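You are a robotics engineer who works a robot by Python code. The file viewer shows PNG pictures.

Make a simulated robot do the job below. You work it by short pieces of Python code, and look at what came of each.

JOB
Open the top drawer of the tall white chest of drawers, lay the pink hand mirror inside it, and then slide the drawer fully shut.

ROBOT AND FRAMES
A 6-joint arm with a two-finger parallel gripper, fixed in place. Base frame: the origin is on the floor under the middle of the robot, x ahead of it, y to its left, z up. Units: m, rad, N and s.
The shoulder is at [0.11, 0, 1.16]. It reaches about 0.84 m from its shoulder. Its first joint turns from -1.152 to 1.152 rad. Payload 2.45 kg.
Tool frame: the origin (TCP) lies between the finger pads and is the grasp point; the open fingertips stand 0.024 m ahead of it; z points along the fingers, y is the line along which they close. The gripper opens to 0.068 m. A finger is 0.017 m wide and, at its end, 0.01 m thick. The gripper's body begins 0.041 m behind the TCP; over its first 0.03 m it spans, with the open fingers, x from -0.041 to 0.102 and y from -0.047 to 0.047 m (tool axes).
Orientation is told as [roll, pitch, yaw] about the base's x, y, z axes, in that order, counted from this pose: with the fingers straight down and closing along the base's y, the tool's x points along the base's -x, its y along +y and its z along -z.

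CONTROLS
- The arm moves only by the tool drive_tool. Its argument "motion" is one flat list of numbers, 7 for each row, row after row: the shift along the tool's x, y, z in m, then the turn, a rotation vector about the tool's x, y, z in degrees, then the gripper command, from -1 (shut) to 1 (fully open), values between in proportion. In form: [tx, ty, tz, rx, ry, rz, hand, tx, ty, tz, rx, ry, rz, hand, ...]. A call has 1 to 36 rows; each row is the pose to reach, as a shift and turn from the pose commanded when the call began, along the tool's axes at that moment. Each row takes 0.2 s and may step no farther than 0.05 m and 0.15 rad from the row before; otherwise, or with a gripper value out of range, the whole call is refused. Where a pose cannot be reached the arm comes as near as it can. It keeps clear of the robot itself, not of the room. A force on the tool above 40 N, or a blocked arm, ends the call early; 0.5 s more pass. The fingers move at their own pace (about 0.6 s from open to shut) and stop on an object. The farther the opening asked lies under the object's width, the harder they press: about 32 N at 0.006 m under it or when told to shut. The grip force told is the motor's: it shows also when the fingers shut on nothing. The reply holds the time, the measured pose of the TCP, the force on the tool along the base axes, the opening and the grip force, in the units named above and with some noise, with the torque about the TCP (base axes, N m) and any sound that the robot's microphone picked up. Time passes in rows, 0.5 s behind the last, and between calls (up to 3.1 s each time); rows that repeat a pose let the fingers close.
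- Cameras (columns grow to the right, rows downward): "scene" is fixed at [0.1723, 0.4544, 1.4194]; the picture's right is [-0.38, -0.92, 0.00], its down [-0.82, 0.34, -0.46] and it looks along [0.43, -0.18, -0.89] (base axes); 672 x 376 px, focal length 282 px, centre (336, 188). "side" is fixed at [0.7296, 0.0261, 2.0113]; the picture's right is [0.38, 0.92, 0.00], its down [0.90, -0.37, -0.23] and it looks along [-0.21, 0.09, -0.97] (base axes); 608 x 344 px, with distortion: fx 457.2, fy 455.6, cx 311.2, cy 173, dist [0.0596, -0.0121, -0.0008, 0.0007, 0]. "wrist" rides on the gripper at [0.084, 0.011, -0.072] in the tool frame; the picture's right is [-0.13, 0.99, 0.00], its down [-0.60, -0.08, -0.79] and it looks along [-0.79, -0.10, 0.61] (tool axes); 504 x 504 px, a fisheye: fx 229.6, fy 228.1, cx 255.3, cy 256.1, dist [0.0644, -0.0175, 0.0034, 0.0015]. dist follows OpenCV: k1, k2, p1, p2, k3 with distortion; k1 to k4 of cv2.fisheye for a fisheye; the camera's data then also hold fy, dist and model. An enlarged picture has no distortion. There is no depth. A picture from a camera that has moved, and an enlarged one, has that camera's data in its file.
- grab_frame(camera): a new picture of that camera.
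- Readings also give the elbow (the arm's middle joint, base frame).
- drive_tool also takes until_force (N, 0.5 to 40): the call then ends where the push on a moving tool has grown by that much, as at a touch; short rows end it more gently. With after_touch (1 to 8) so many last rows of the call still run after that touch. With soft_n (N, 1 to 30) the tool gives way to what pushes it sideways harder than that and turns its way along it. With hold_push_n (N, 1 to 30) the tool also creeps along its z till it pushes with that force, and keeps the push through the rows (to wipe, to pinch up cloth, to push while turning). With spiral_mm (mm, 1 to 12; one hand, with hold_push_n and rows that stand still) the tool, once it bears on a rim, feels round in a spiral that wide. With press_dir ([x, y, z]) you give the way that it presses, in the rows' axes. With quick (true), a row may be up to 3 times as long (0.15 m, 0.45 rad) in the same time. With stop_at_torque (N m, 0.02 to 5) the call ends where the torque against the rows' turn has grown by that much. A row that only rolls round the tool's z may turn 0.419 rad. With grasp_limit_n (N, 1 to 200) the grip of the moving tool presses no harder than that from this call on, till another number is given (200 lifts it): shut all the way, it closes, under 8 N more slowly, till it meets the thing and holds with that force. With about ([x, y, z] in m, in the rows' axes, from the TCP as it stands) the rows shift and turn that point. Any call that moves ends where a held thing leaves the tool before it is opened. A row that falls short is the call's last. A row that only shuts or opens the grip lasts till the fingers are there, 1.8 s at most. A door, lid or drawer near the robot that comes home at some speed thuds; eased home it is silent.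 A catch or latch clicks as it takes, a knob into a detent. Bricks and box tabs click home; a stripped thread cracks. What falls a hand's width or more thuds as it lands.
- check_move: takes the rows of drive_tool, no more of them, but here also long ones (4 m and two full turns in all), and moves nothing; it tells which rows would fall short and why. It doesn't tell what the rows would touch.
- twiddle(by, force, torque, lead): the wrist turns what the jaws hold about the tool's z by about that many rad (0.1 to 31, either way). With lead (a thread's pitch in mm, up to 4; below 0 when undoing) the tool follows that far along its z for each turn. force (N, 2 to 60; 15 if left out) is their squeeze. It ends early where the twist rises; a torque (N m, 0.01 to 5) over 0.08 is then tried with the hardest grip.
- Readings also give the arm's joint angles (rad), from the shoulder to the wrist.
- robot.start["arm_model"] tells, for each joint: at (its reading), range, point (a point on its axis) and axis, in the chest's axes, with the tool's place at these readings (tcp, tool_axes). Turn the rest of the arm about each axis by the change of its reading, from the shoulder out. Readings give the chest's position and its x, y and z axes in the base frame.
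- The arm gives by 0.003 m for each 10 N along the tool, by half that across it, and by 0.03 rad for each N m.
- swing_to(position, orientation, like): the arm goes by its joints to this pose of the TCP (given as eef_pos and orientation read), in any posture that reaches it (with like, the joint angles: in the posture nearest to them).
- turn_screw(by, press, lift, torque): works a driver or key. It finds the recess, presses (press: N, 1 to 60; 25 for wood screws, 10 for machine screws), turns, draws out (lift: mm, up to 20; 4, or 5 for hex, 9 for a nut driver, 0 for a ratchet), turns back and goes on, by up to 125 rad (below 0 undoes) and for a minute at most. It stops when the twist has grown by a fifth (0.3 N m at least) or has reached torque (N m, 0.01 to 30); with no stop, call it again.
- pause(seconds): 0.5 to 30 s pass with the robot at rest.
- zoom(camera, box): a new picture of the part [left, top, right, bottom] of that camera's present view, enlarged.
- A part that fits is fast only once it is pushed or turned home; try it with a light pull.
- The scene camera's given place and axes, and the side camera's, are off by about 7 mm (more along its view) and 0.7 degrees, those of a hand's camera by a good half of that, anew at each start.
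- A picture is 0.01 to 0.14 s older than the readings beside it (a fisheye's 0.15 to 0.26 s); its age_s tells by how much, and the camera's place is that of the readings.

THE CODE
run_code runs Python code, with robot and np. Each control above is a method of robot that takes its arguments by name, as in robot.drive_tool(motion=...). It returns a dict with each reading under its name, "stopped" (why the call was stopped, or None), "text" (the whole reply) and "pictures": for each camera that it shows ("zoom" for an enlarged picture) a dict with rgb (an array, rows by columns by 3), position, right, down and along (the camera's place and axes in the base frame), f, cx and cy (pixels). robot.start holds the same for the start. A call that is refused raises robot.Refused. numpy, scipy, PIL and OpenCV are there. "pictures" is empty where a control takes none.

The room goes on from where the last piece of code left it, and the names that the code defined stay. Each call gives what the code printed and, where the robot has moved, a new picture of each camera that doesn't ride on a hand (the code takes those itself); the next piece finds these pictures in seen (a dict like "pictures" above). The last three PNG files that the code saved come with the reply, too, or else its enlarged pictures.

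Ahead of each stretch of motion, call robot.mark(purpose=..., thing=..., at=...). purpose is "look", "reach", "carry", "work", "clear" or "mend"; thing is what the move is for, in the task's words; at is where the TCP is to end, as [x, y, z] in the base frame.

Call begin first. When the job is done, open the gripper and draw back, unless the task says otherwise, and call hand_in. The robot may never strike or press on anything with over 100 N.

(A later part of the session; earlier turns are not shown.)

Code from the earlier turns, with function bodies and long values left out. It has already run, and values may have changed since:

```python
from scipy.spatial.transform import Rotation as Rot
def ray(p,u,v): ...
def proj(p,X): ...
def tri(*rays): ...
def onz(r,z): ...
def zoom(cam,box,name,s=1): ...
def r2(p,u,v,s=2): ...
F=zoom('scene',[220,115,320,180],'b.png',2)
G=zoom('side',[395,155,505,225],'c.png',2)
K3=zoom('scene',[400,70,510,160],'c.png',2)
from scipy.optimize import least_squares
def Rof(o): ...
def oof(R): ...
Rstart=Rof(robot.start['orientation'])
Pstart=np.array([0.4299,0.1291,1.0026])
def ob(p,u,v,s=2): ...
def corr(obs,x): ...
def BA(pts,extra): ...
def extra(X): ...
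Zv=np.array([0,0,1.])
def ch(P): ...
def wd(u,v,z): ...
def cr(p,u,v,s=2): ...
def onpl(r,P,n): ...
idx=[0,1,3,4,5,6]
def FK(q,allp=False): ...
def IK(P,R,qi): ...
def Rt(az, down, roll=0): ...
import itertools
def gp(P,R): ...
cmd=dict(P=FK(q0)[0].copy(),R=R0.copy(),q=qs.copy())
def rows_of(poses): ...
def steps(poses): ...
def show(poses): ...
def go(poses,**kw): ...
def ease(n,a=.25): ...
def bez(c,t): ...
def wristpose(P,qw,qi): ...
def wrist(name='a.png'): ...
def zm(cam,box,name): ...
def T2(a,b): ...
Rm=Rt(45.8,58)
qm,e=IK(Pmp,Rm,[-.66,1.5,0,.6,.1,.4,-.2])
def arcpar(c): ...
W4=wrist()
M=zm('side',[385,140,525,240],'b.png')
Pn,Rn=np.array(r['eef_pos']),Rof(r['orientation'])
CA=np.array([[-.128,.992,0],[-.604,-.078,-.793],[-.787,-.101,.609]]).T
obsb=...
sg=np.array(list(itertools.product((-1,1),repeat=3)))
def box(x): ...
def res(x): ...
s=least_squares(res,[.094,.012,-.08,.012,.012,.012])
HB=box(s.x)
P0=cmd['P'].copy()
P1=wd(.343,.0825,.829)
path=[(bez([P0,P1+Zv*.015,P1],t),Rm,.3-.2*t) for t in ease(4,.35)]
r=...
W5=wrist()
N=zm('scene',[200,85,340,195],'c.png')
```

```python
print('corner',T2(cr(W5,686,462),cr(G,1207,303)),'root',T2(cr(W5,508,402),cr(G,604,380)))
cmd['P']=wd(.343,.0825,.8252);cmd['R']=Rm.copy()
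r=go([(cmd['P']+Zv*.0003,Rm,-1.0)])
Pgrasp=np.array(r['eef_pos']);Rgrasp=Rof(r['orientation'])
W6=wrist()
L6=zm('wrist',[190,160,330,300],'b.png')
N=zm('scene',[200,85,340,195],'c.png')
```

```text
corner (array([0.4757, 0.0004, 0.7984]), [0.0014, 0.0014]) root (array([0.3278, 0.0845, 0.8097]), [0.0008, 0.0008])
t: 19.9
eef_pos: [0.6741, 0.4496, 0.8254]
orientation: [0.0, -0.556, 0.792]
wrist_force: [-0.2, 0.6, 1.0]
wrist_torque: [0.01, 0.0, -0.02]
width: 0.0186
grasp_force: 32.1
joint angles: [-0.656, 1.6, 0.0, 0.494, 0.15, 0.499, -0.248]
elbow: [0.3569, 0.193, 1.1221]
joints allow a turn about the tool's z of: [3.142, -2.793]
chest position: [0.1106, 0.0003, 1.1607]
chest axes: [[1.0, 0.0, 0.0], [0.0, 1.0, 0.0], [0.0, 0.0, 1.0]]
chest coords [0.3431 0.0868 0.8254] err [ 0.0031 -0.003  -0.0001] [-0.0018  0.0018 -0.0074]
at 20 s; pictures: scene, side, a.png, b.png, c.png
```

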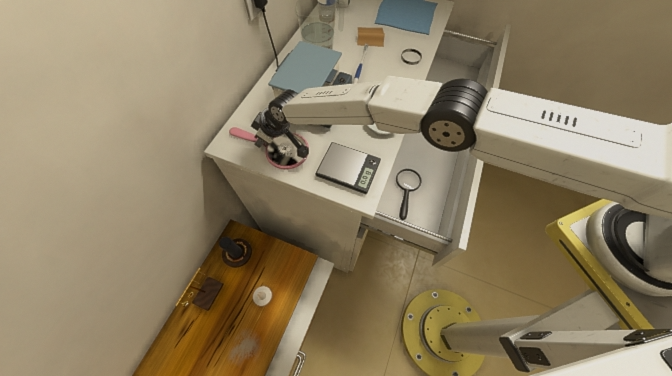

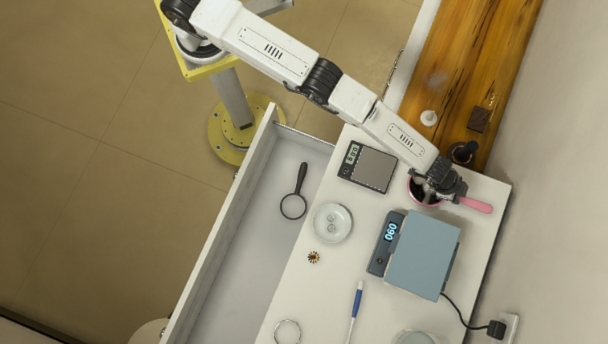

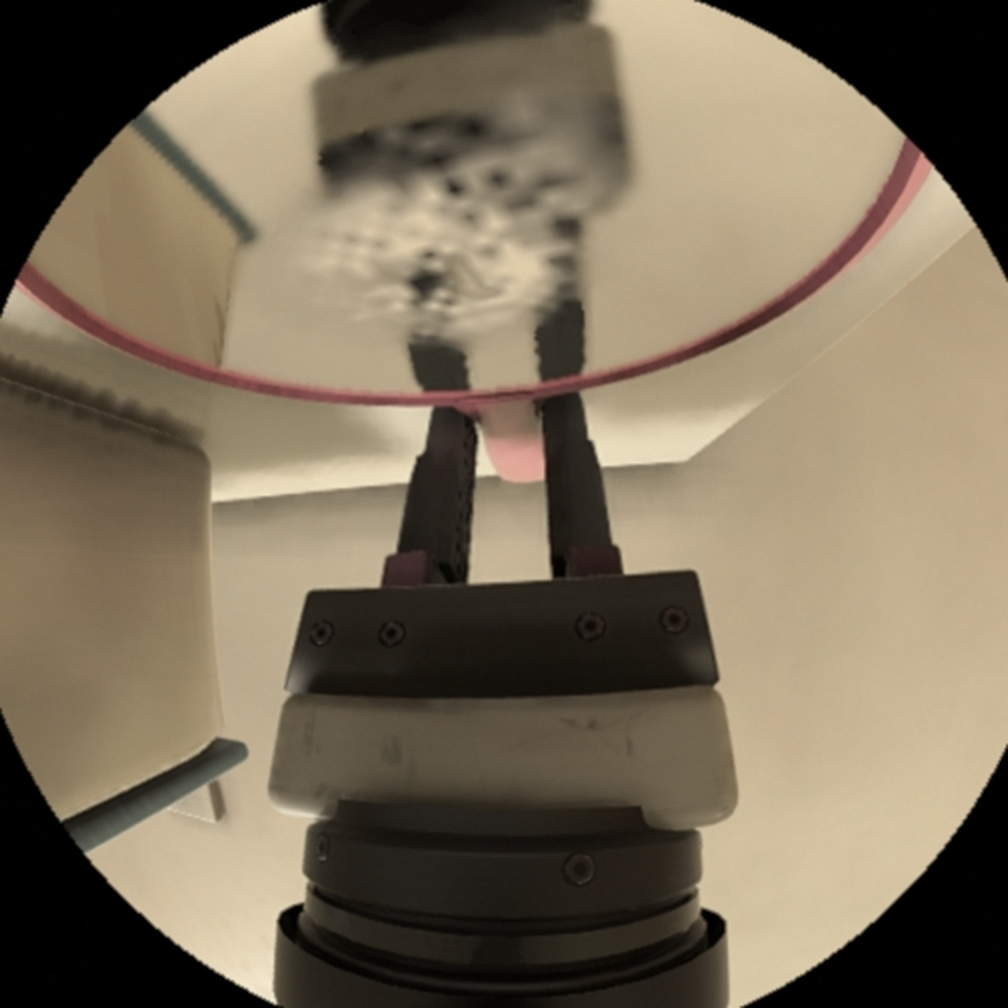

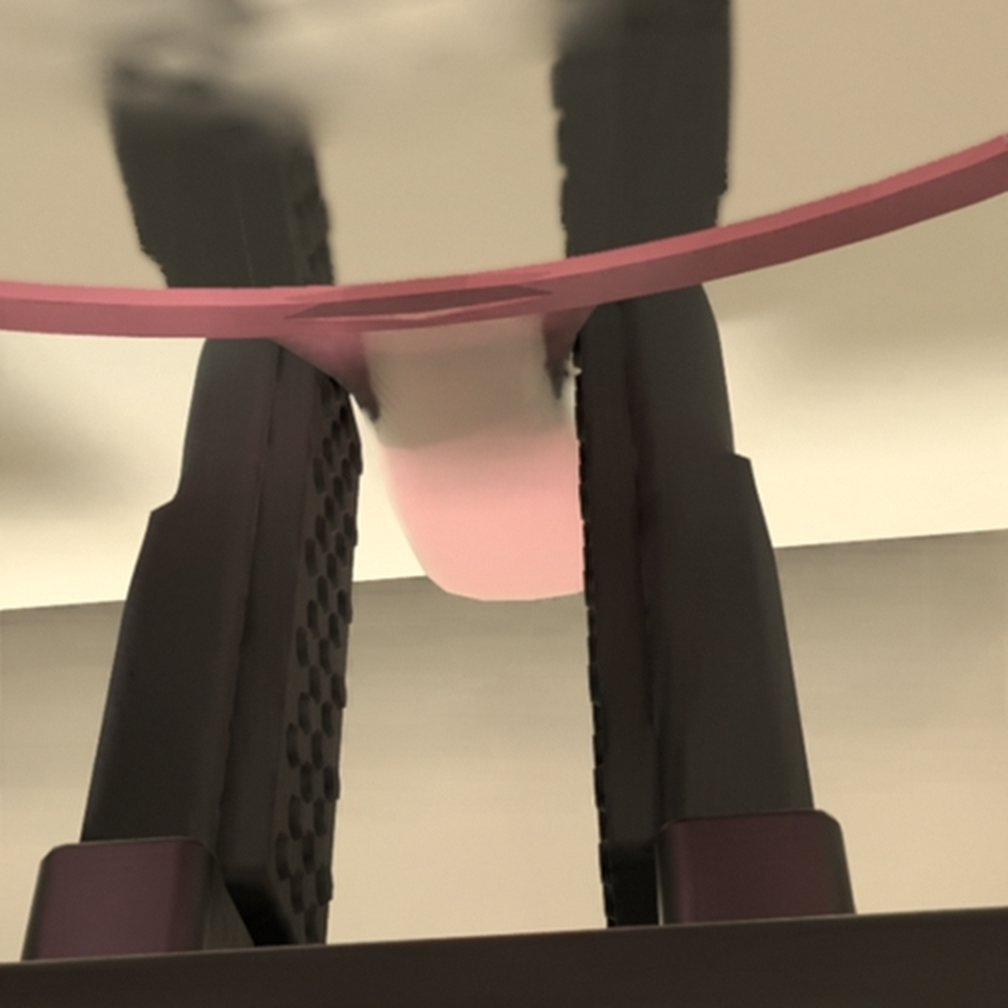

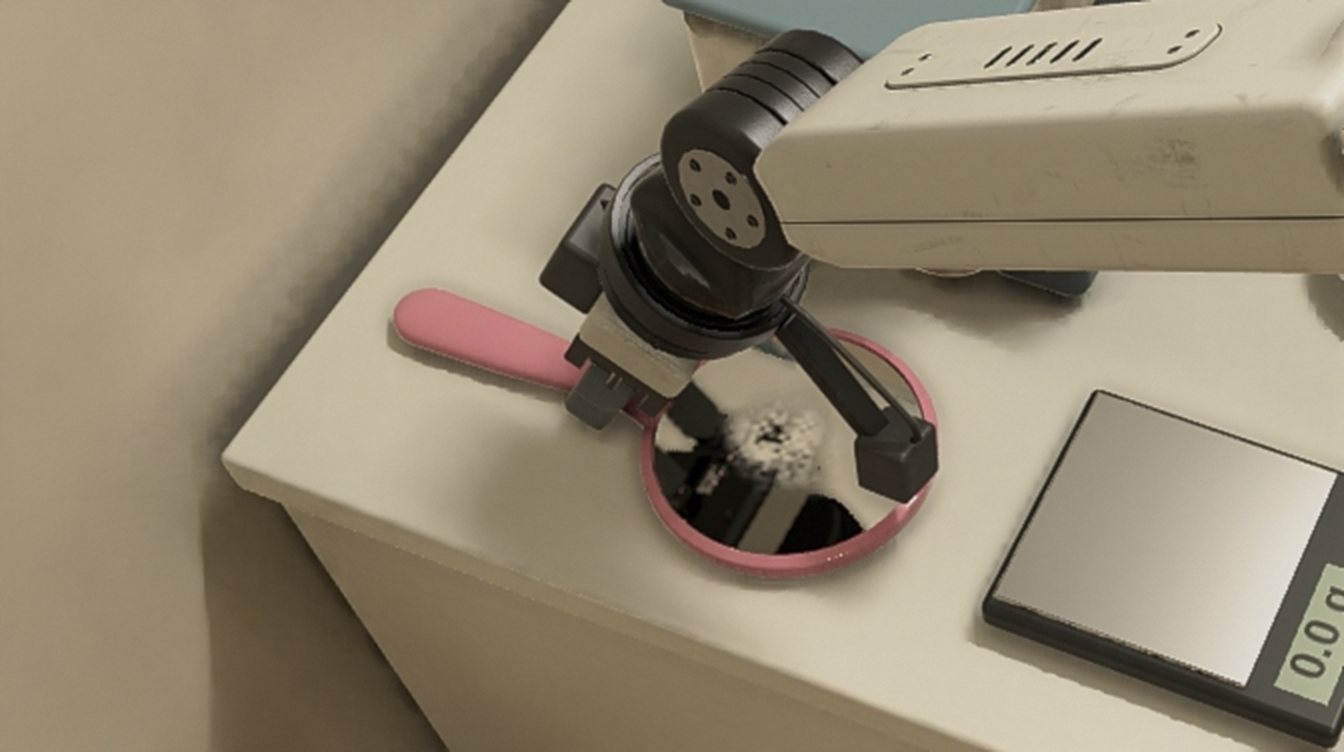

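```python
# mirror outline in tool axes
MP=np.array([Rgrasp.T@(p-Pgrasp) for p in [wd(.271+.058*np.cos(a),.0865+.058*np.sin(a),.80) for a in np.linspace(0,2*np.pi,12,endpoint=False)]+[wd(.447,.072,.8),wd(.447,.1,.8)]])
Pplace=wd(-.098,.45,.623);Rp=Rt(-43,58)
robot.mark(purpose='carry',thing='pink hand mirror',at=[float(x) for x in Pplace])
P0=cmd['P'].copy();P1=wd(.333,.0825,.865)
r=go([(bez([P0,P0+Zv*.025,P1],t),Rm,-1.) for t in ease(5,.4)])
W7=wrist()
N=zm('scene',[200,85,340,195],'c.png')
```

```text
t: 21.5
eef_pos: [0.6629, 0.4412, 0.8653]
orientation: [0.0, -0.561, 0.794]
wrist_force: [0.6, -0.2, -2.2]
wrist_torque: [0.03, -0.06, 0.01]
width: 0.0186
grasp_force: 32.3
joint angles: [-0.654, 1.398, 0.0, 0.775, 0.18, 0.421, -0.283]
elbow: [0.3595, 0.1936, 1.1863]
joints allow a turn about the tool's z of: [3.316, -2.618]
chest position: [0.1106, 0.0003, 1.1607]
chest axes: [[1.0, 0.0, 0.0], [0.0, 1.0, 0.0], [0.0, 0.0, 1.0]]
chest coords [0.3293 0.0848 0.8653] err [-0.001  -0.0043  0.0003] [ 0.0018 -0.0017 -0.0054]
at 21 s; pictures: scene, side, a.png, c.png
```

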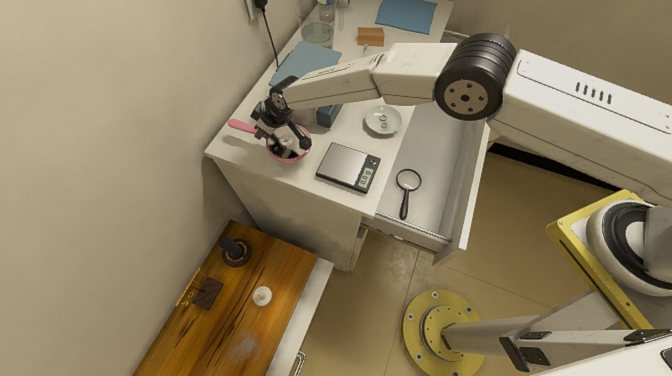

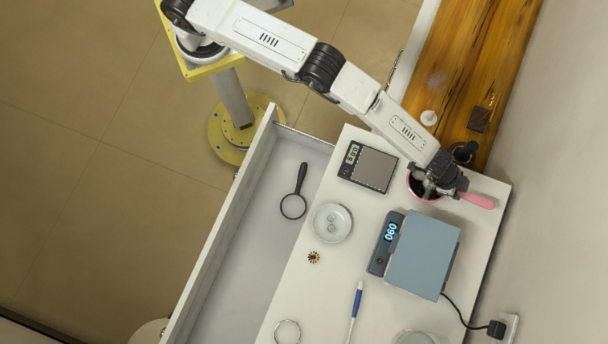

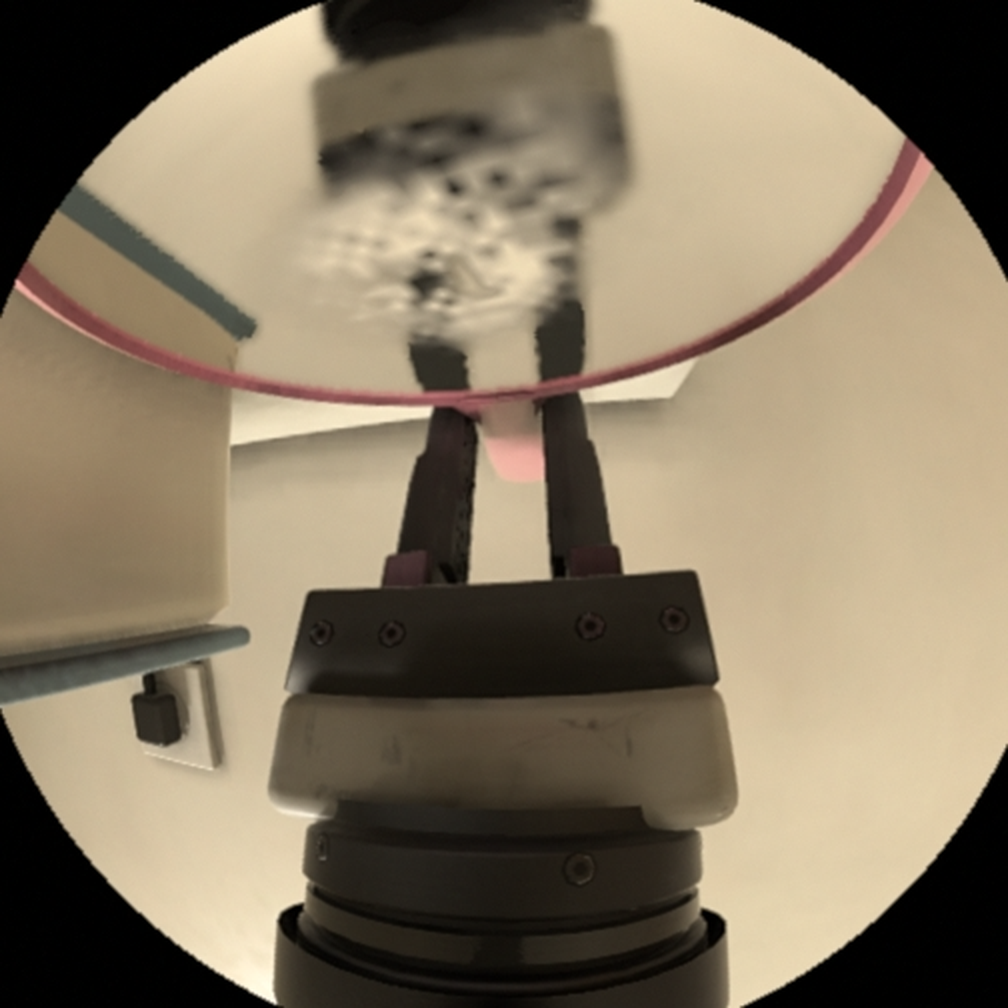

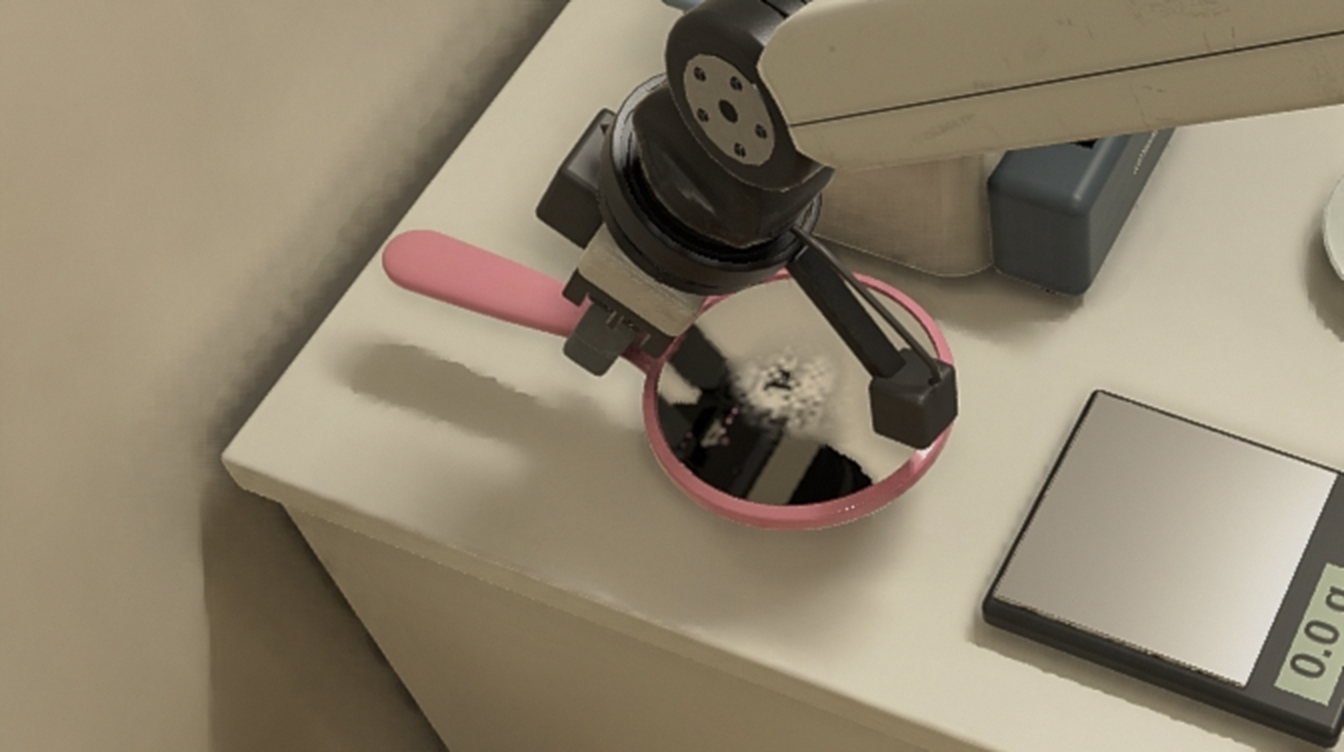

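```python
P0=cmd['P'].copy();qa=IK(P0,cmd['R'],cmd['q'])[0]
Pe=wd(-.098,.45,.66)
qe,e=IK(Pe,Rp,[.1,1.6,0,1.2,1.1,-.36,-.5]);print(qe,e)
f=arcpar([P0,wd(.22,.075,.93),wd(0.0,.06,.91),wd(-.11,.25,.90),wd(-.10,.45,.93),wd(-.098,.45,.82),Pe])
n=30;ss=ease(n,.2);Ps=[f(s_) for s_ in ss]
azs=[np.interp(s_,[0,.2,.72,1],[45.8,45.8,-43,-43]) for s_ in ss]
def smooth_wrist(Ps,Rs,ss,qa,qe,wr=6.,ws=12.):
    n=len(Ps);x0=np.array([(qa+(qe-qa)*s_)[idx] for s_ in ss[:-1]])
    for i in range(n-1): x0[i]=wristpose(Ps[i],x0[i,3:],qa+(qe-qa)*ss[i])[0][idx]
    def full(x): return np.r_[x[0],x[1],0,x[2:]]
    def res(x):
        Q=x.reshape(-1,6);o_=[]
        for i in range(n-1):
            T,R=FK(full(Q[i]));o_+=list(200*(T-Ps[i]))+list(Rot.from_matrix(R@Rs[i].T).as_rotvec()*[wr/3,wr/3,wr/6])
        Wq=np.vstack([qa[4:],qa[4:],Q[:,3:],qe[4:],qe[4:]])
        return np.r_[o_,ws*np.diff(Wq,2,axis=0).ravel(),1.5*np.diff(Wq,axis=0).ravel()]
    s=least_squares(res,x0.ravel(),max_nfev=12)
    return [FK(full(x))[1] for x in s.x.reshape(-1,6)]+[Rs[-1]]
Rs=smooth_wrist(Ps,[Rt(a,58) for a in azs],ss,qa,qe)
path=[(P,R,-1.) for P,R in zip(Ps,Rs)]
q=qa
for P,R,g in path:
    q,e=IK(P,R,q);m=np.array([ch(P+R@p) for p in MP])
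    print(ch(P).round(3),np.degrees(oof(R)).round(0),q[idx].round(2),m.min(0).round(3),m.max(0).round(3))
print(steps(path),robot.check_move(motion=rows_of(path))['text'])
```

```text
[ 0.1255  1.5762  0.      1.272   1.079  -0.3594 -0.5022] 4.018841575937112e-16
[0.33  0.082 0.866] [ -0. -32.  46.] [-0.66  1.39  0.79  0.18  0.41 -0.29] [0.201 0.025 0.84 ] [0.435 0.141 0.842]
[0.323 0.082 0.87 ] [ -0. -32.  46.] [-0.66  1.34  0.87  0.19  0.37 -0.29] [0.193 0.024 0.844] [0.427 0.14  0.846]
[0.31  0.081 0.876] [ -0. -32.  45.] [-0.66  1.28  0.98  0.2   0.33 -0.3 ] [0.18  0.023 0.85 ] [0.414 0.139 0.851]
[0.291 0.08  0.883] [ -0. -32.  45.] [-0.66  1.2   1.12  0.22  0.27 -0.31] [0.161 0.021 0.857] [0.396 0.137 0.858]
[0.267 0.08  0.89 ] [ -0. -32.  44.] [-0.66  1.12  1.27  0.24  0.2  -0.32] [0.137 0.02  0.864] [0.371 0.136 0.865]
[0.237 0.082 0.896] [ -0. -31.  42.] [-0.65  1.03  1.44  0.26  0.13 -0.33] [0.106 0.019 0.869] [0.341 0.135 0.873]
[0.203 0.085 0.901] [ -0. -31.  40.] [-0.64  0.95  1.59  0.29  0.06 -0.34] [0.073 0.02  0.874] [0.308 0.135 0.879]
[0.17  0.092 0.905] [ -0. -30.  37.] [-0.63  0.88  1.73  0.33 -0.   -0.34] [0.041 0.023 0.877] [0.275 0.138 0.883]
[0.138 0.102 0.907] [ -0. -30.  33.] [-0.61  0.83  1.85  0.37 -0.07 -0.34] [0.011 0.029 0.879] [0.242 0.142 0.885]
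[0.107 0.115 0.908] [ -0. -30.  28.] [-0.58  0.78  1.96  0.42 -0.13 -0.33] [-0.019  0.036  0.88 ] [0.209 0.159 0.887]
[0.077 0.131 0.909] [ -0. -30.  22.] [-0.55  0.74  2.05  0.47 -0.19 -0.33] [-0.048  0.044  0.88 ] [0.177 0.184 0.888]
[0.049 0.15  0.909] [ -1. -30.  16.] [-0.5   0.72  2.12  0.53 -0.24 -0.32] [-0.072  0.056  0.88 ] [0.146 0.212 0.888]
[0.023 0.172 0.908] [ -1. -30.  10.] [-0.45  0.7   2.17  0.58 -0.28 -0.32] [-0.093  0.071  0.879] [0.115 0.243 0.887]
[-0.     0.196  0.907] [ -1. -30.   3.] [-0.39  0.69  2.21  0.64 -0.31 -0.32] [-0.11   0.09   0.878] [0.085 0.276 0.885]
[-0.021  0.222  0.904] [ -1. -30.  -4.] [-0.33  0.7   2.22  0.7  -0.34 -0.32] [-0.125  0.109  0.876] [0.056 0.31  0.883]
[-0.04   0.25   0.901] [ -1. -31. -11.] [-0.25  0.71  2.21  0.75 -0.36 -0.32] [-0.137  0.131  0.873] [0.028 0.345 0.879]
[-0.056  0.28   0.896] [ -1. -31. -18.] [-0.18  0.74  2.18  0.8  -0.37 -0.33] [-0.145  0.157  0.87 ] [0.003 0.379 0.873]
[-0.069  0.31   0.89 ] [ -0. -32. -25.] [-0.11  0.77  2.14  0.85 -0.37 -0.34] [-0.151  0.185  0.864] [-0.02   0.412  0.865]
[-0.08   0.341  0.88 ] [  0. -32. -30.] [-0.05  0.82  2.08  0.89 -0.38 -0.35] [-0.154  0.215  0.854] [-0.04   0.445  0.856]
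[-0.088  0.371  0.867] [  1. -33. -35.] [ 0.01  0.88  2.    0.92 -0.38 -0.36] [-0.157  0.243  0.839] [-0.043  0.476  0.844]
[-0.094  0.398  0.848] [  1. -33. -39.] [ 0.06  0.96  1.9   0.96 -0.38 -0.38] [-0.158  0.269  0.82 ] [-0.043  0.504  0.826]
[-0.097  0.421  0.823] [  2. -33. -42.] [ 0.09  1.05  1.8   0.98 -0.38 -0.4 ] [-0.158  0.292  0.794] [-0.043  0.526  0.801]
[-0.098  0.436  0.793] [  1. -33. -43.] [ 0.11  1.16  1.7   1.01 -0.37 -0.42] [-0.158  0.307  0.765] [-0.042  0.541  0.771]
[-0.098  0.445  0.761] [  1. -33. -44.] [ 0.12  1.26  1.59  1.03 -0.37 -0.44] [-0.158  0.315  0.733] [-0.042  0.549  0.737]
[-0.098  0.448  0.73 ] [  1. -32. -44.] [ 0.12  1.36  1.5   1.04 -0.37 -0.45] [-0.157  0.318  0.703] [-0.041  0.553  0.706]
[-0.098  0.45   0.705] [  0. -32. -43.] [ 0.13  1.43  1.42  1.05 -0.36 -0.47] [-0.157  0.32   0.678] [-0.041  0.554  0.68 ]
[-0.098  0.45   0.685] [  0. -32. -43.] [ 0.13  1.5   1.36  1.06 -0.36 -0.48] [-0.157  0.32   0.659] [-0.041  0.554  0.66 ]
[-0.098  0.45   0.671] [  0. -32. -43.] [ 0.13  1.54  1.31  1.07 -0.36 -0.49] [-0.158  0.32   0.645] [-0.042  0.554  0.646]
[-0.098  0.45   0.663] [  0. -32. -43.] [ 0.13  1.57  1.28  1.08 -0.36 -0.5 ] [-0.158  0.32   0.637] [-0.042  0.554  0.638]
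[-0.098  0.45   0.66 ] [ -0. -32. -43.] [ 0.13  1.58  1.27  1.08 -0.36 -0.5 ] [-0.158  0.32   0.634] [-0.042  0.554  0.635]
(30, np.float64(0.0338), 0.1244) every row is in reach
at 21 s; pictures: scene, side
```

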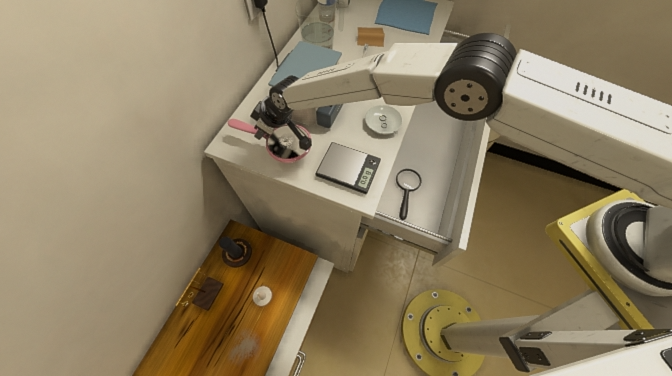

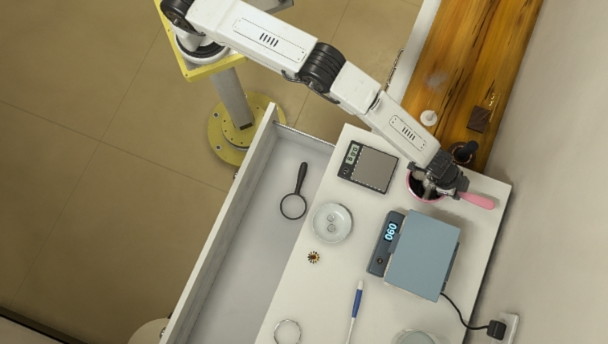

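```python
from scipy.interpolate import PchipInterpolator
def resample(path,ss,qa,ns,a=.2):
    Q=[qa]
    for P,R,g in path: Q.append(IK(P,R,Q[-1])[0])
    fi=PchipInterpolator(np.r_[0,ss],np.array(Q))
    n=max(ns,key=lambda n:np.abs(fi(ease(n,a))[:,5]).min())
    print(n,np.abs(fi(ease(n,a))[:,5]).min())
    return [FK(q) for q in fi(ease(n,a))]
path2=[(P,R,-1.) for P,R in resample(path,ss,qa,range(26,32))]
print(steps(path2));t=robot.check_move(motion=rows_of(path2))['text'];print(t)
if 'every row' in t:
    robot.mark(purpose='carry',thing='pink hand mirror',at=[float(x) for x in Pplace])
    r=go(path2)
W8=wrist()
M=zm('side',[190,150,350,344],'b.png')
N=zm('scene',[350,50,520,230],'c.png')
```

```text
28 0.02978400707711361
(28, np.float64(0.0363), 0.1332)
every row is in reach
t: 28.4
eef_pos: [0.6156, -0.1225, 0.6604]
orientation: [0.004, -0.559, -0.757]
wrist_force: [0.4, -0.5, -2.4]
wrist_torque: [-0.06, -0.06, 0.01]
width: 0.0189
grasp_force: 32.2
joint angles: [0.131, 1.571, 0.0, 1.286, 1.047, -0.365, -0.468]
elbow: [0.4252, -0.0387, 1.1323]
joints allow a turn about the tool's z of: [3.491, -2.443]
chest position: [0.1106, 0.0003, 1.1607]
chest axes: [[1.0, 0.0, 0.0], [0.0, 1.0, 0.0], [0.0, 0.0, 1.0]]
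chest coords [-0.1028  0.45    0.6604] err [-0.0034 -0.0034  0.0004] [ 0.0021 -0.0027 -0.0044]
at 28 s; pictures: scene, side, a.png, b.png, c.png
```

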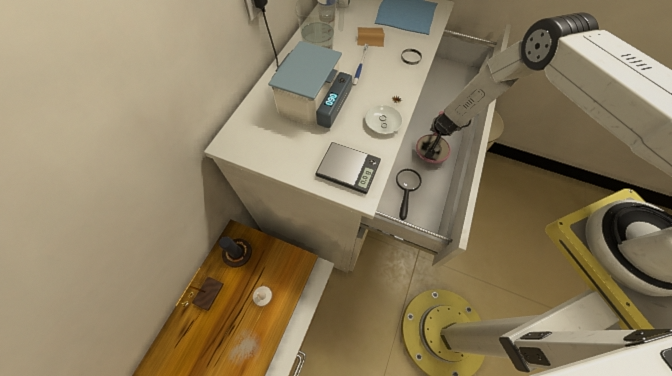

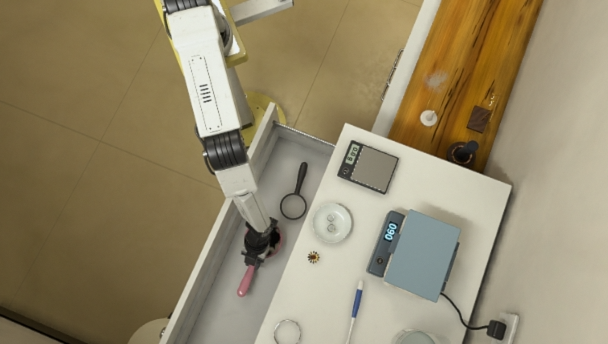

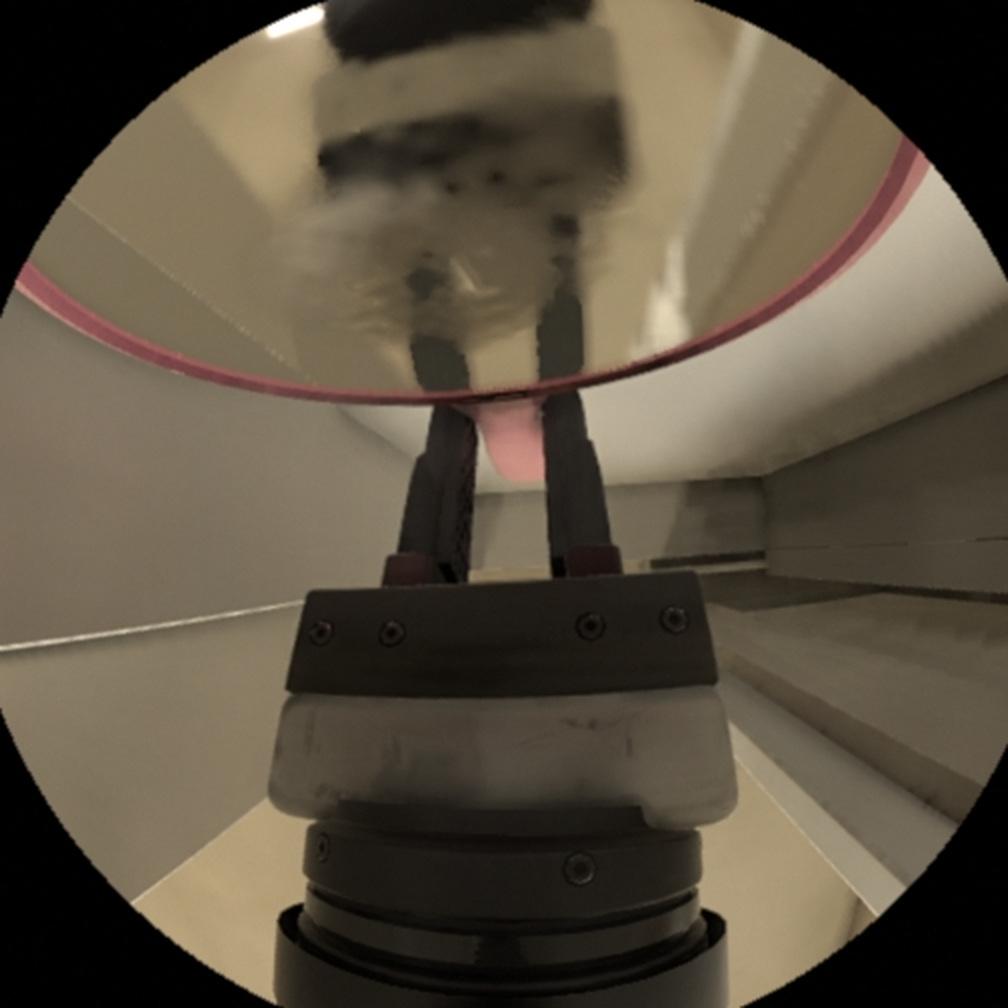

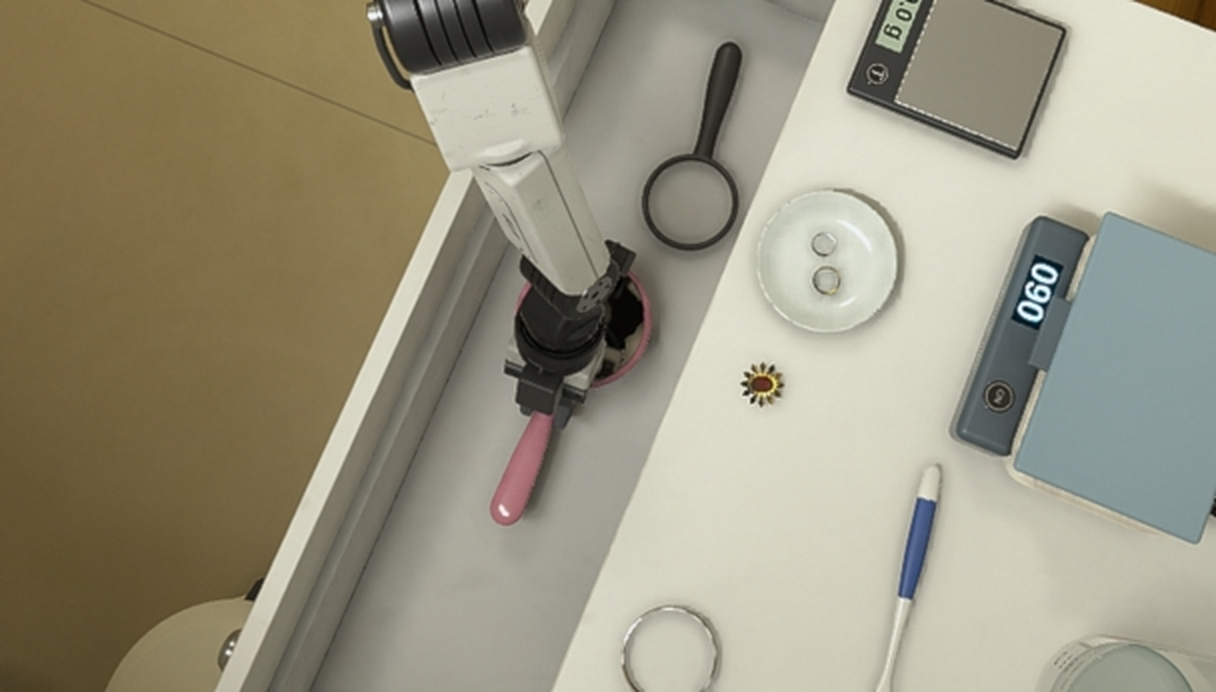

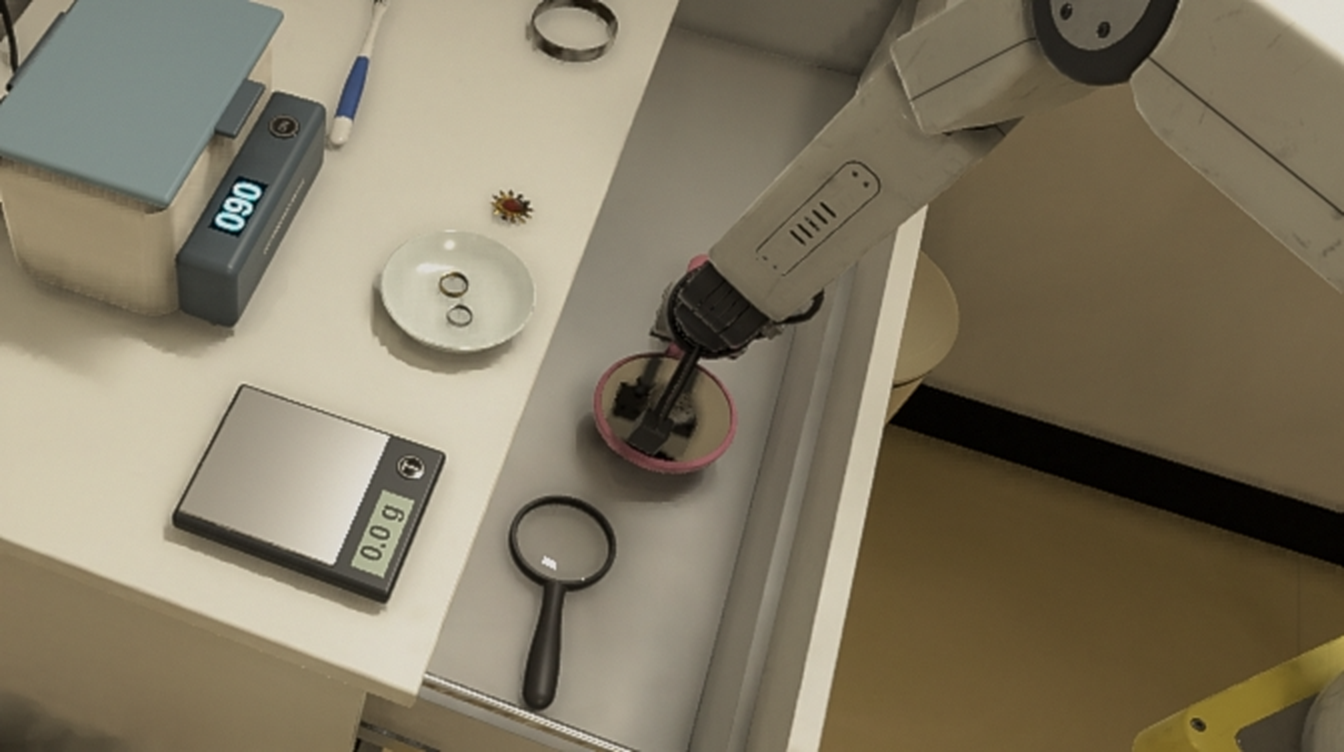

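```python
P0=cmd['P'].copy();Rp=cmd['R'].copy()
dz=np.r_[np.arange(1,6)*.005,.025+np.arange(1,13)*.002]
r=go([(P0-Zv*d,Rp,-1.) for d in dz],until_force=3)
cmd['P']=np.r_[P0[:2],r['eef_pos'][2]];cmd['R']=Rp.copy()
W9=wrist()
N=zm('scene',[350,50,520,230],'c.png')
```

```text
t: 31.3
eef_pos: [0.6165, -0.1212, 0.6258]
orientation: [0.003, -0.557, -0.757]
wrist_force: [0.4, 0.2, -0.6]
wrist_torque: [0.01, -0.03, -0.01]
width: 0.0189
grasp_force: 32.0
joint angles: [0.133, 1.688, 0.0, 1.148, 1.105, -0.353, -0.531]
elbow: [0.4209, -0.0401, 1.0952]
joints allow a turn about the tool's z of: [3.491, -2.443]
chest position: [0.1106, 0.0003, 1.1607]
chest axes: [[1.0, 0.0, 0.0], [0.0, 1.0, 0.0], [0.0, 0.0, 1.0]]
stopped in row 12: the force on the tool changed by as much as was asked; the commanded pose now lies on the row's line, as far along as the tool got
chest coords [-0.1012  0.4497  0.6258] err [-0.0025 -0.0021  0.0148] [ 0.0029 -0.0006 -0.0049]
at 31 s; pictures: scene, side, a.png, c.png
```

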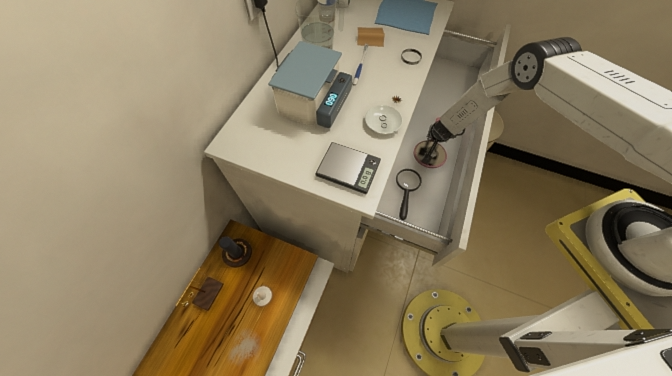

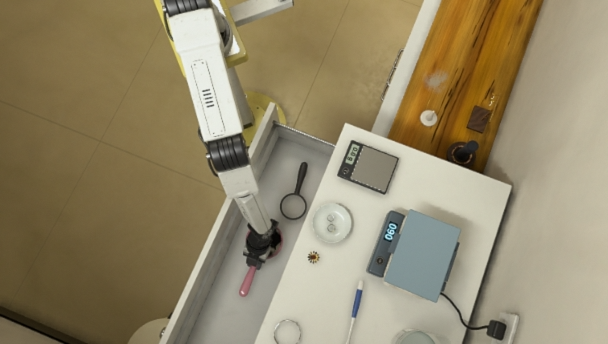

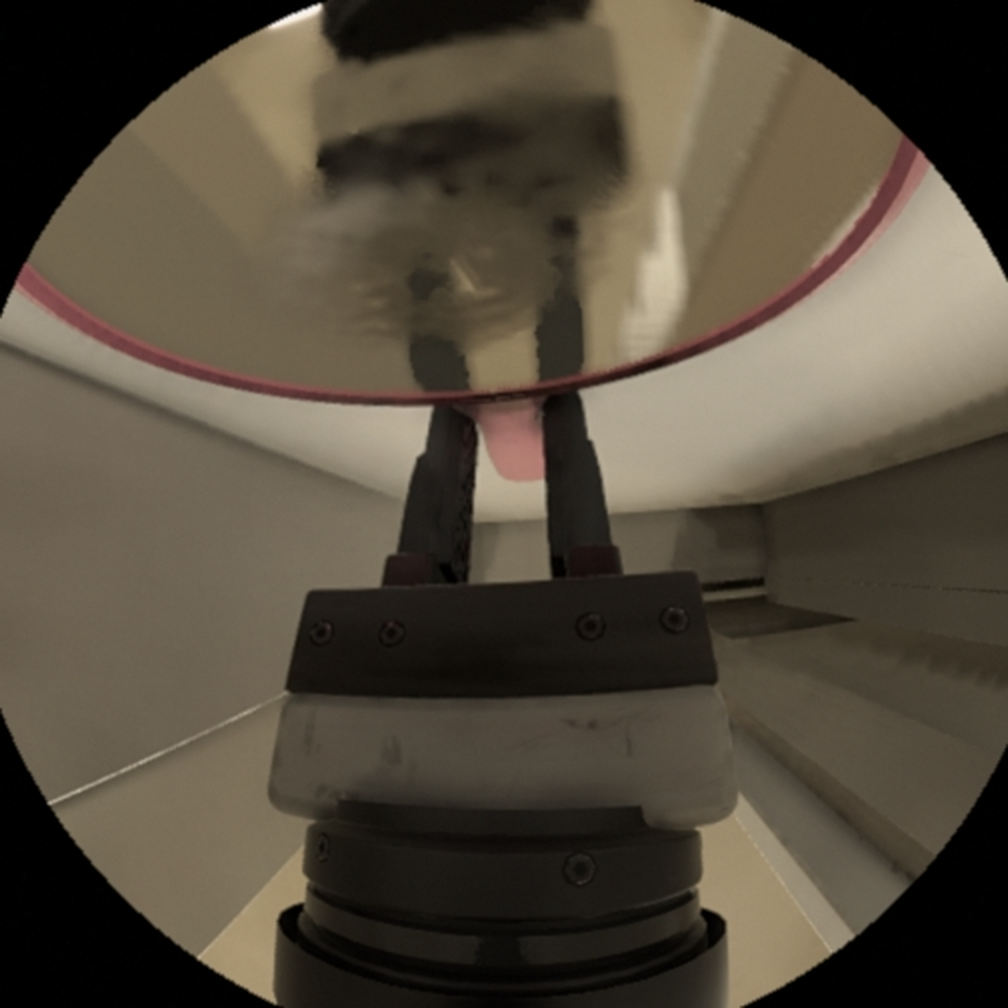

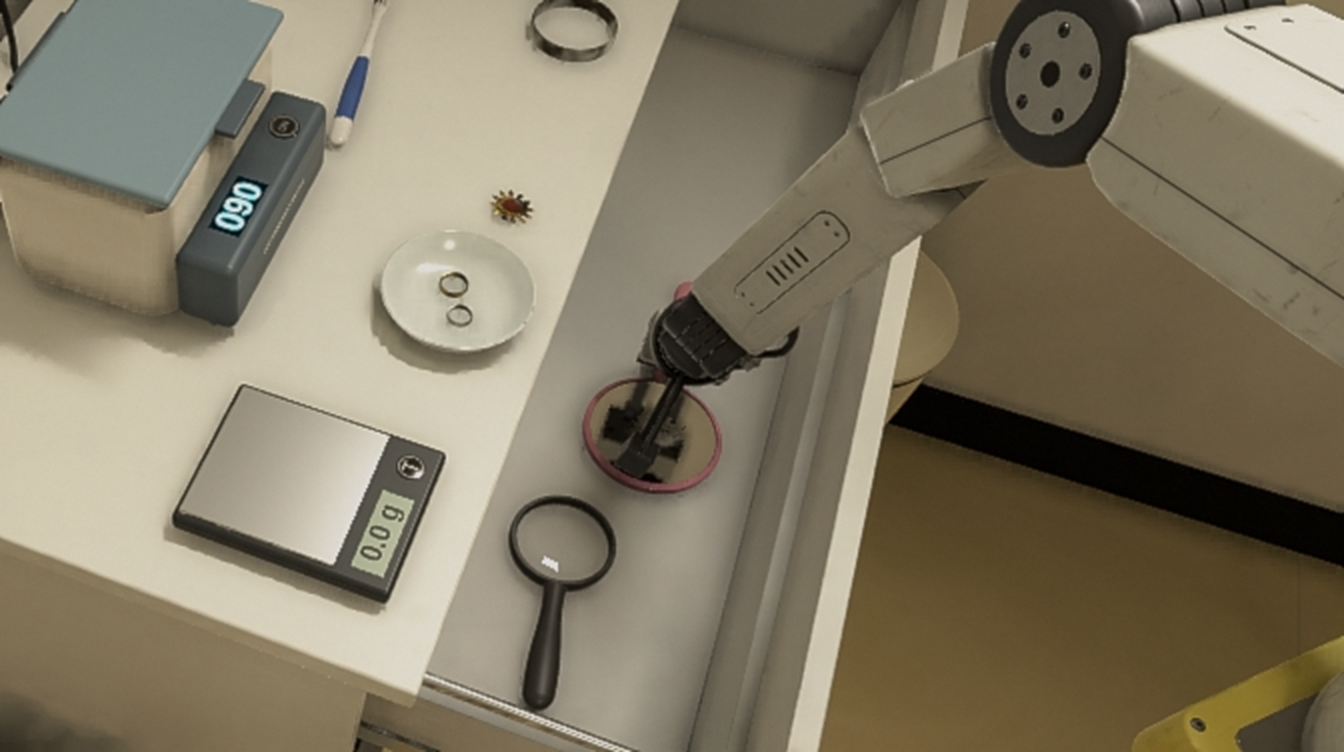

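```python
P0=cmd['P'].copy();qa=IK(P0,cmd['R'],cmd['q'])[0]
Rc=Rt(42,36);Pc=wd(-.268,.34,.73)
qe,e=IK(Pc,Rc,[.9,1.5,0,1.8,-1.5,-.9,-.4]);print(qe,e,IK(wd(-.012,.34,.73),Rc,[.3,1.5,0,1.6,-1,-1,-.1]))
f=arcpar([P0,wd(-.098,.45,.76),wd(-.085,.44,.88),wd(-.14,.39,.90),wd(-.30,.35,.90),wd(-.31,.34,.77),Pc])
n=24;ss=ease(n,.2);Ps=[f(s_) for s_ in ss]
Rs=[Rt(np.interp(s_,[0,.35,.95,1],[-43,-43,42,42]),np.interp(s_,[0,.6,1],[58,58,36])) for s_ in ss]
Rs=smooth_wrist(Ps,Rs,ss,qa,qe,wr=8,ws=8)
path=[(P,R,.1 if s_<.3 else -1.) for P,R,s_ in zip(Ps,Rs,ss)]
# clearance of the hand to the drawer front and the chest top
HP=np.vstack([list(itertools.product((-.0085,.0085),(-.03,.03),(.024,0,-.02))),list(itertools.product((-.02,.02),(-.047,0,.047),(-.041,-.07))),list(itertools.product((-.046,),(-.016,.016),(-.043,-.075))),HB,[(.045*np.cos(a),.045*np.sin(a),zz) for a in np.arange(8)*np.pi/4 for zz in(-.1,-.14,-.18)]])
def dbox(p,lo,hi): return np.linalg.norm(np.maximum(0,np.maximum(np.array(lo)-p,p-np.array(hi))),axis=1).min()
q=qa
for P,R,g in path:
    q,e=IK(P,R,q);m=np.array([ch(P+R@p) for p in HP])
    print(ch(P).round(3),np.degrees(oof(R)).round(0),q[idx].round(2),round(dbox(m,[-.226,0,.57],[-.205,1,.775]),3),round(dbox(m,[0,0,.77],[.5,1,.8]),3))
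print(steps(path),robot.check_move(motion=rows_of(path))['text'])
m=np.array([ch(wd(-.012,.34,.73)+Rc@p) for p in HP]);print('end clearance',dbox(m,[0,0,.77],[.5,1,.8]))
```

```text
[ 0.9009  1.4254  0.      1.7676 -1.5965 -0.9402 -0.0637] 1.8734941502355224e-16 (array([ 0.1963,  1.4506,  0.    ,  1.5559, -1.0173, -0.8663,  0.1419]), np.float64(2.0054912489801516e-16))
[-0.098  0.45   0.629] [  0. -32. -43.] [ 0.13  1.68  1.15  1.11 -0.35 -0.53] 0.058 0.057
[-0.098  0.45   0.637] [  0. -32. -43.] [ 0.13  1.65  1.19  1.09 -0.35 -0.51] 0.058 0.057
[-0.098  0.45   0.65 ] [  0. -32. -43.] [ 0.13  1.61  1.24  1.05 -0.36 -0.48] 0.058 0.057
[-0.098  0.449  0.669] [  1. -32. -43.] [ 0.13  1.54  1.31  1.   -0.36 -0.44] 0.057 0.058
[-0.098  0.449  0.693] [  1. -32. -42.] [ 0.13  1.46  1.4   0.95 -0.36 -0.39] 0.056 0.054
[-0.098  0.447  0.719] [  2. -32. -42.] [ 0.14  1.38  1.49  0.87 -0.35 -0.33] 0.054 0.053
[-0.099  0.444  0.745] [  3. -32. -40.] [ 0.14  1.3   1.58  0.79 -0.35 -0.27] 0.054 0.055
[-0.102  0.441  0.77 ] [  3. -33. -38.] [ 0.15  1.22  1.66  0.68 -0.35 -0.22] 0.052 0.061
[-0.107  0.435  0.795] [  3. -33. -35.] [ 0.17  1.13  1.75  0.56 -0.35 -0.16] 0.059 0.073
[-0.116  0.428  0.818] [  3. -33. -31.] [ 0.19  1.05  1.85  0.42 -0.35 -0.11] 0.065 0.081
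[-0.13   0.419  0.838] [  2. -34. -25.] [ 0.22  0.98  1.94  0.26 -0.37 -0.06] 0.063 0.097
[-0.148  0.409  0.853] [ -0. -34. -18.] [ 0.26  0.91  2.03  0.08 -0.4  -0.03] 0.063 0.118
[-0.17   0.397  0.862] [ -2. -34. -11.] [ 0.32  0.87  2.12 -0.11 -0.45 -0.01] 0.064 0.141
[-0.193  0.386  0.864] [ -2. -35.  -4.] [ 0.4   0.85  2.18 -0.31 -0.51 -0.  ] 0.065 0.164
[-0.216  0.376  0.859] [ -2. -35.   2.] [ 0.5   0.86  2.22 -0.51 -0.57 -0.01] 0.061 0.186
[-0.238  0.367  0.85 ] [ -2. -37.   8.] [ 0.61  0.9   2.23 -0.71 -0.64 -0.03] 0.05 0.206
[-0.258  0.358  0.835] [ -0. -39.  14.] [ 0.71  0.97  2.21 -0.9  -0.71 -0.05] 0.037 0.224
[-0.273  0.351  0.816] [  1. -42.  18.] [ 0.81  1.06  2.15 -1.08 -0.76 -0.08] 0.03 0.24
[-0.283  0.346  0.792] [  2. -45.  23.] [ 0.88  1.16  2.07 -1.24 -0.81 -0.1 ] 0.025 0.25
[-0.284  0.342  0.768] [  1. -48.  29.] [ 0.91  1.26  1.98 -1.37 -0.86 -0.1 ] 0.028 0.254
[-0.281  0.341  0.75 ] [  1. -51.  34.] [ 0.92  1.33  1.89 -1.46 -0.89 -0.1 ] 0.026 0.253
[-0.275  0.34   0.738] [  0. -52.  39.] [ 0.91  1.39  1.83 -1.53 -0.91 -0.09] 0.021 0.251
[-0.27   0.34   0.732] [ -0. -53.  41.] [ 0.9   1.42  1.78 -1.58 -0.93 -0.07] 0.017 0.248
[-0.268  0.34   0.73 ] [ -0. -54.  42.] [ 0.9   1.43  1.77 -1.6  -0.94 -0.06] 0.016 0.247
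(24, np.float64(0.0259), 0.1155) every row is in reach
end clearance 0.01890161328277259
at 31 s; pictures: scene, side
```

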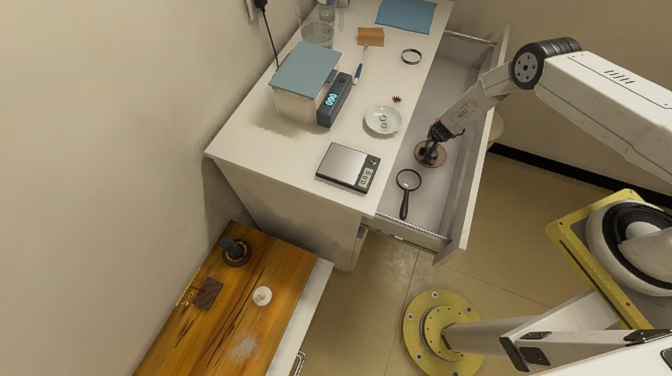

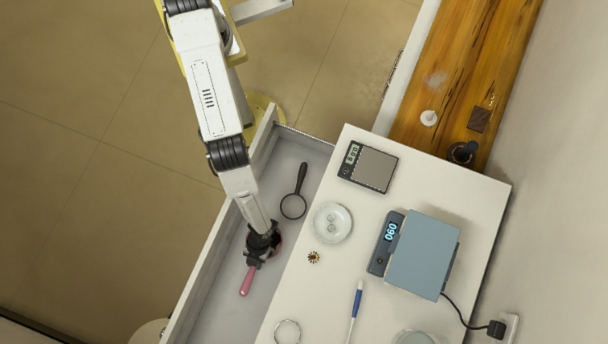

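```python
robot.mark(purpose='clear',thing='pink hand mirror',at=[float(x) for x in P0])
r=go([(P0,cmd['R'],.1)])
if r['width']>.032:
    robot.mark(purpose='reach',thing='front of the top drawer',at=[float(x) for x in Pc])
    r=go(path)
W10=wrist()
M=zm('side',[190,90,370,344],'b.png')
N=zm('scene',[340,30,540,270],'c.png')
```

```text
t: 32.0
eef_pos: [0.6165, -0.1212, 0.6257]
orientation: [0.003, -0.557, -0.757]
wrist_force: [0.9, 0.3, -0.1]
mean force: [-0.03, 0.06, 0.12]
wrist_torque: [-0.02, 0.0, -0.01]
width: 0.0379
grasp_force: 0.1
joint angles: [0.133, 1.688, 0.0, 1.148, 1.105, -0.353, -0.531]
elbow: [0.4209, -0.0401, 1.0952]
joints allow a turn about the tool's z of: [3.491, -2.443]
chest position: [0.1106, 0.0003, 1.1607]
chest axes: [[1.0, 0.0, 0.0], [0.0, 1.0, 0.0], [0.0, 0.0, 1.0]]
chest coords [-0.1012  0.4497  0.6257] err [-0.0025 -0.0021 -0.0001] [ 0.0029 -0.0006 -0.0049]
t: 37.2
eef_pos: [0.4182, -0.1614, 0.7306]
orientation: [0.002, -0.946, 0.722]
wrist_force: [0.2, -0.6, 0.9]
wrist_torque: [-0.01, 0.01, 0.02]
width: 0.0
grasp_force: 24.8
joint angles: [0.908, 1.422, 0.0, 1.778, -1.592, -0.944, -0.07]
elbow: [0.3063, -0.2495, 1.1768]
joints allow a turn about the tool's z of: [2.967, -2.793]
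chest position: [0.1106, 0.0003, 1.1607]
chest axes: [[1.0, 0.0, 0.0], [0.0, 1.0, 0.0], [0.0, 0.0, 1.0]]
chest coords [-0.2699  0.3379  0.7306] err [-0.0028  0.0002  0.0006] [ 0.0032 -0.0019 -0.0094]
at 37 s; pictures: scene, side, a.png, b.png, c.png
```

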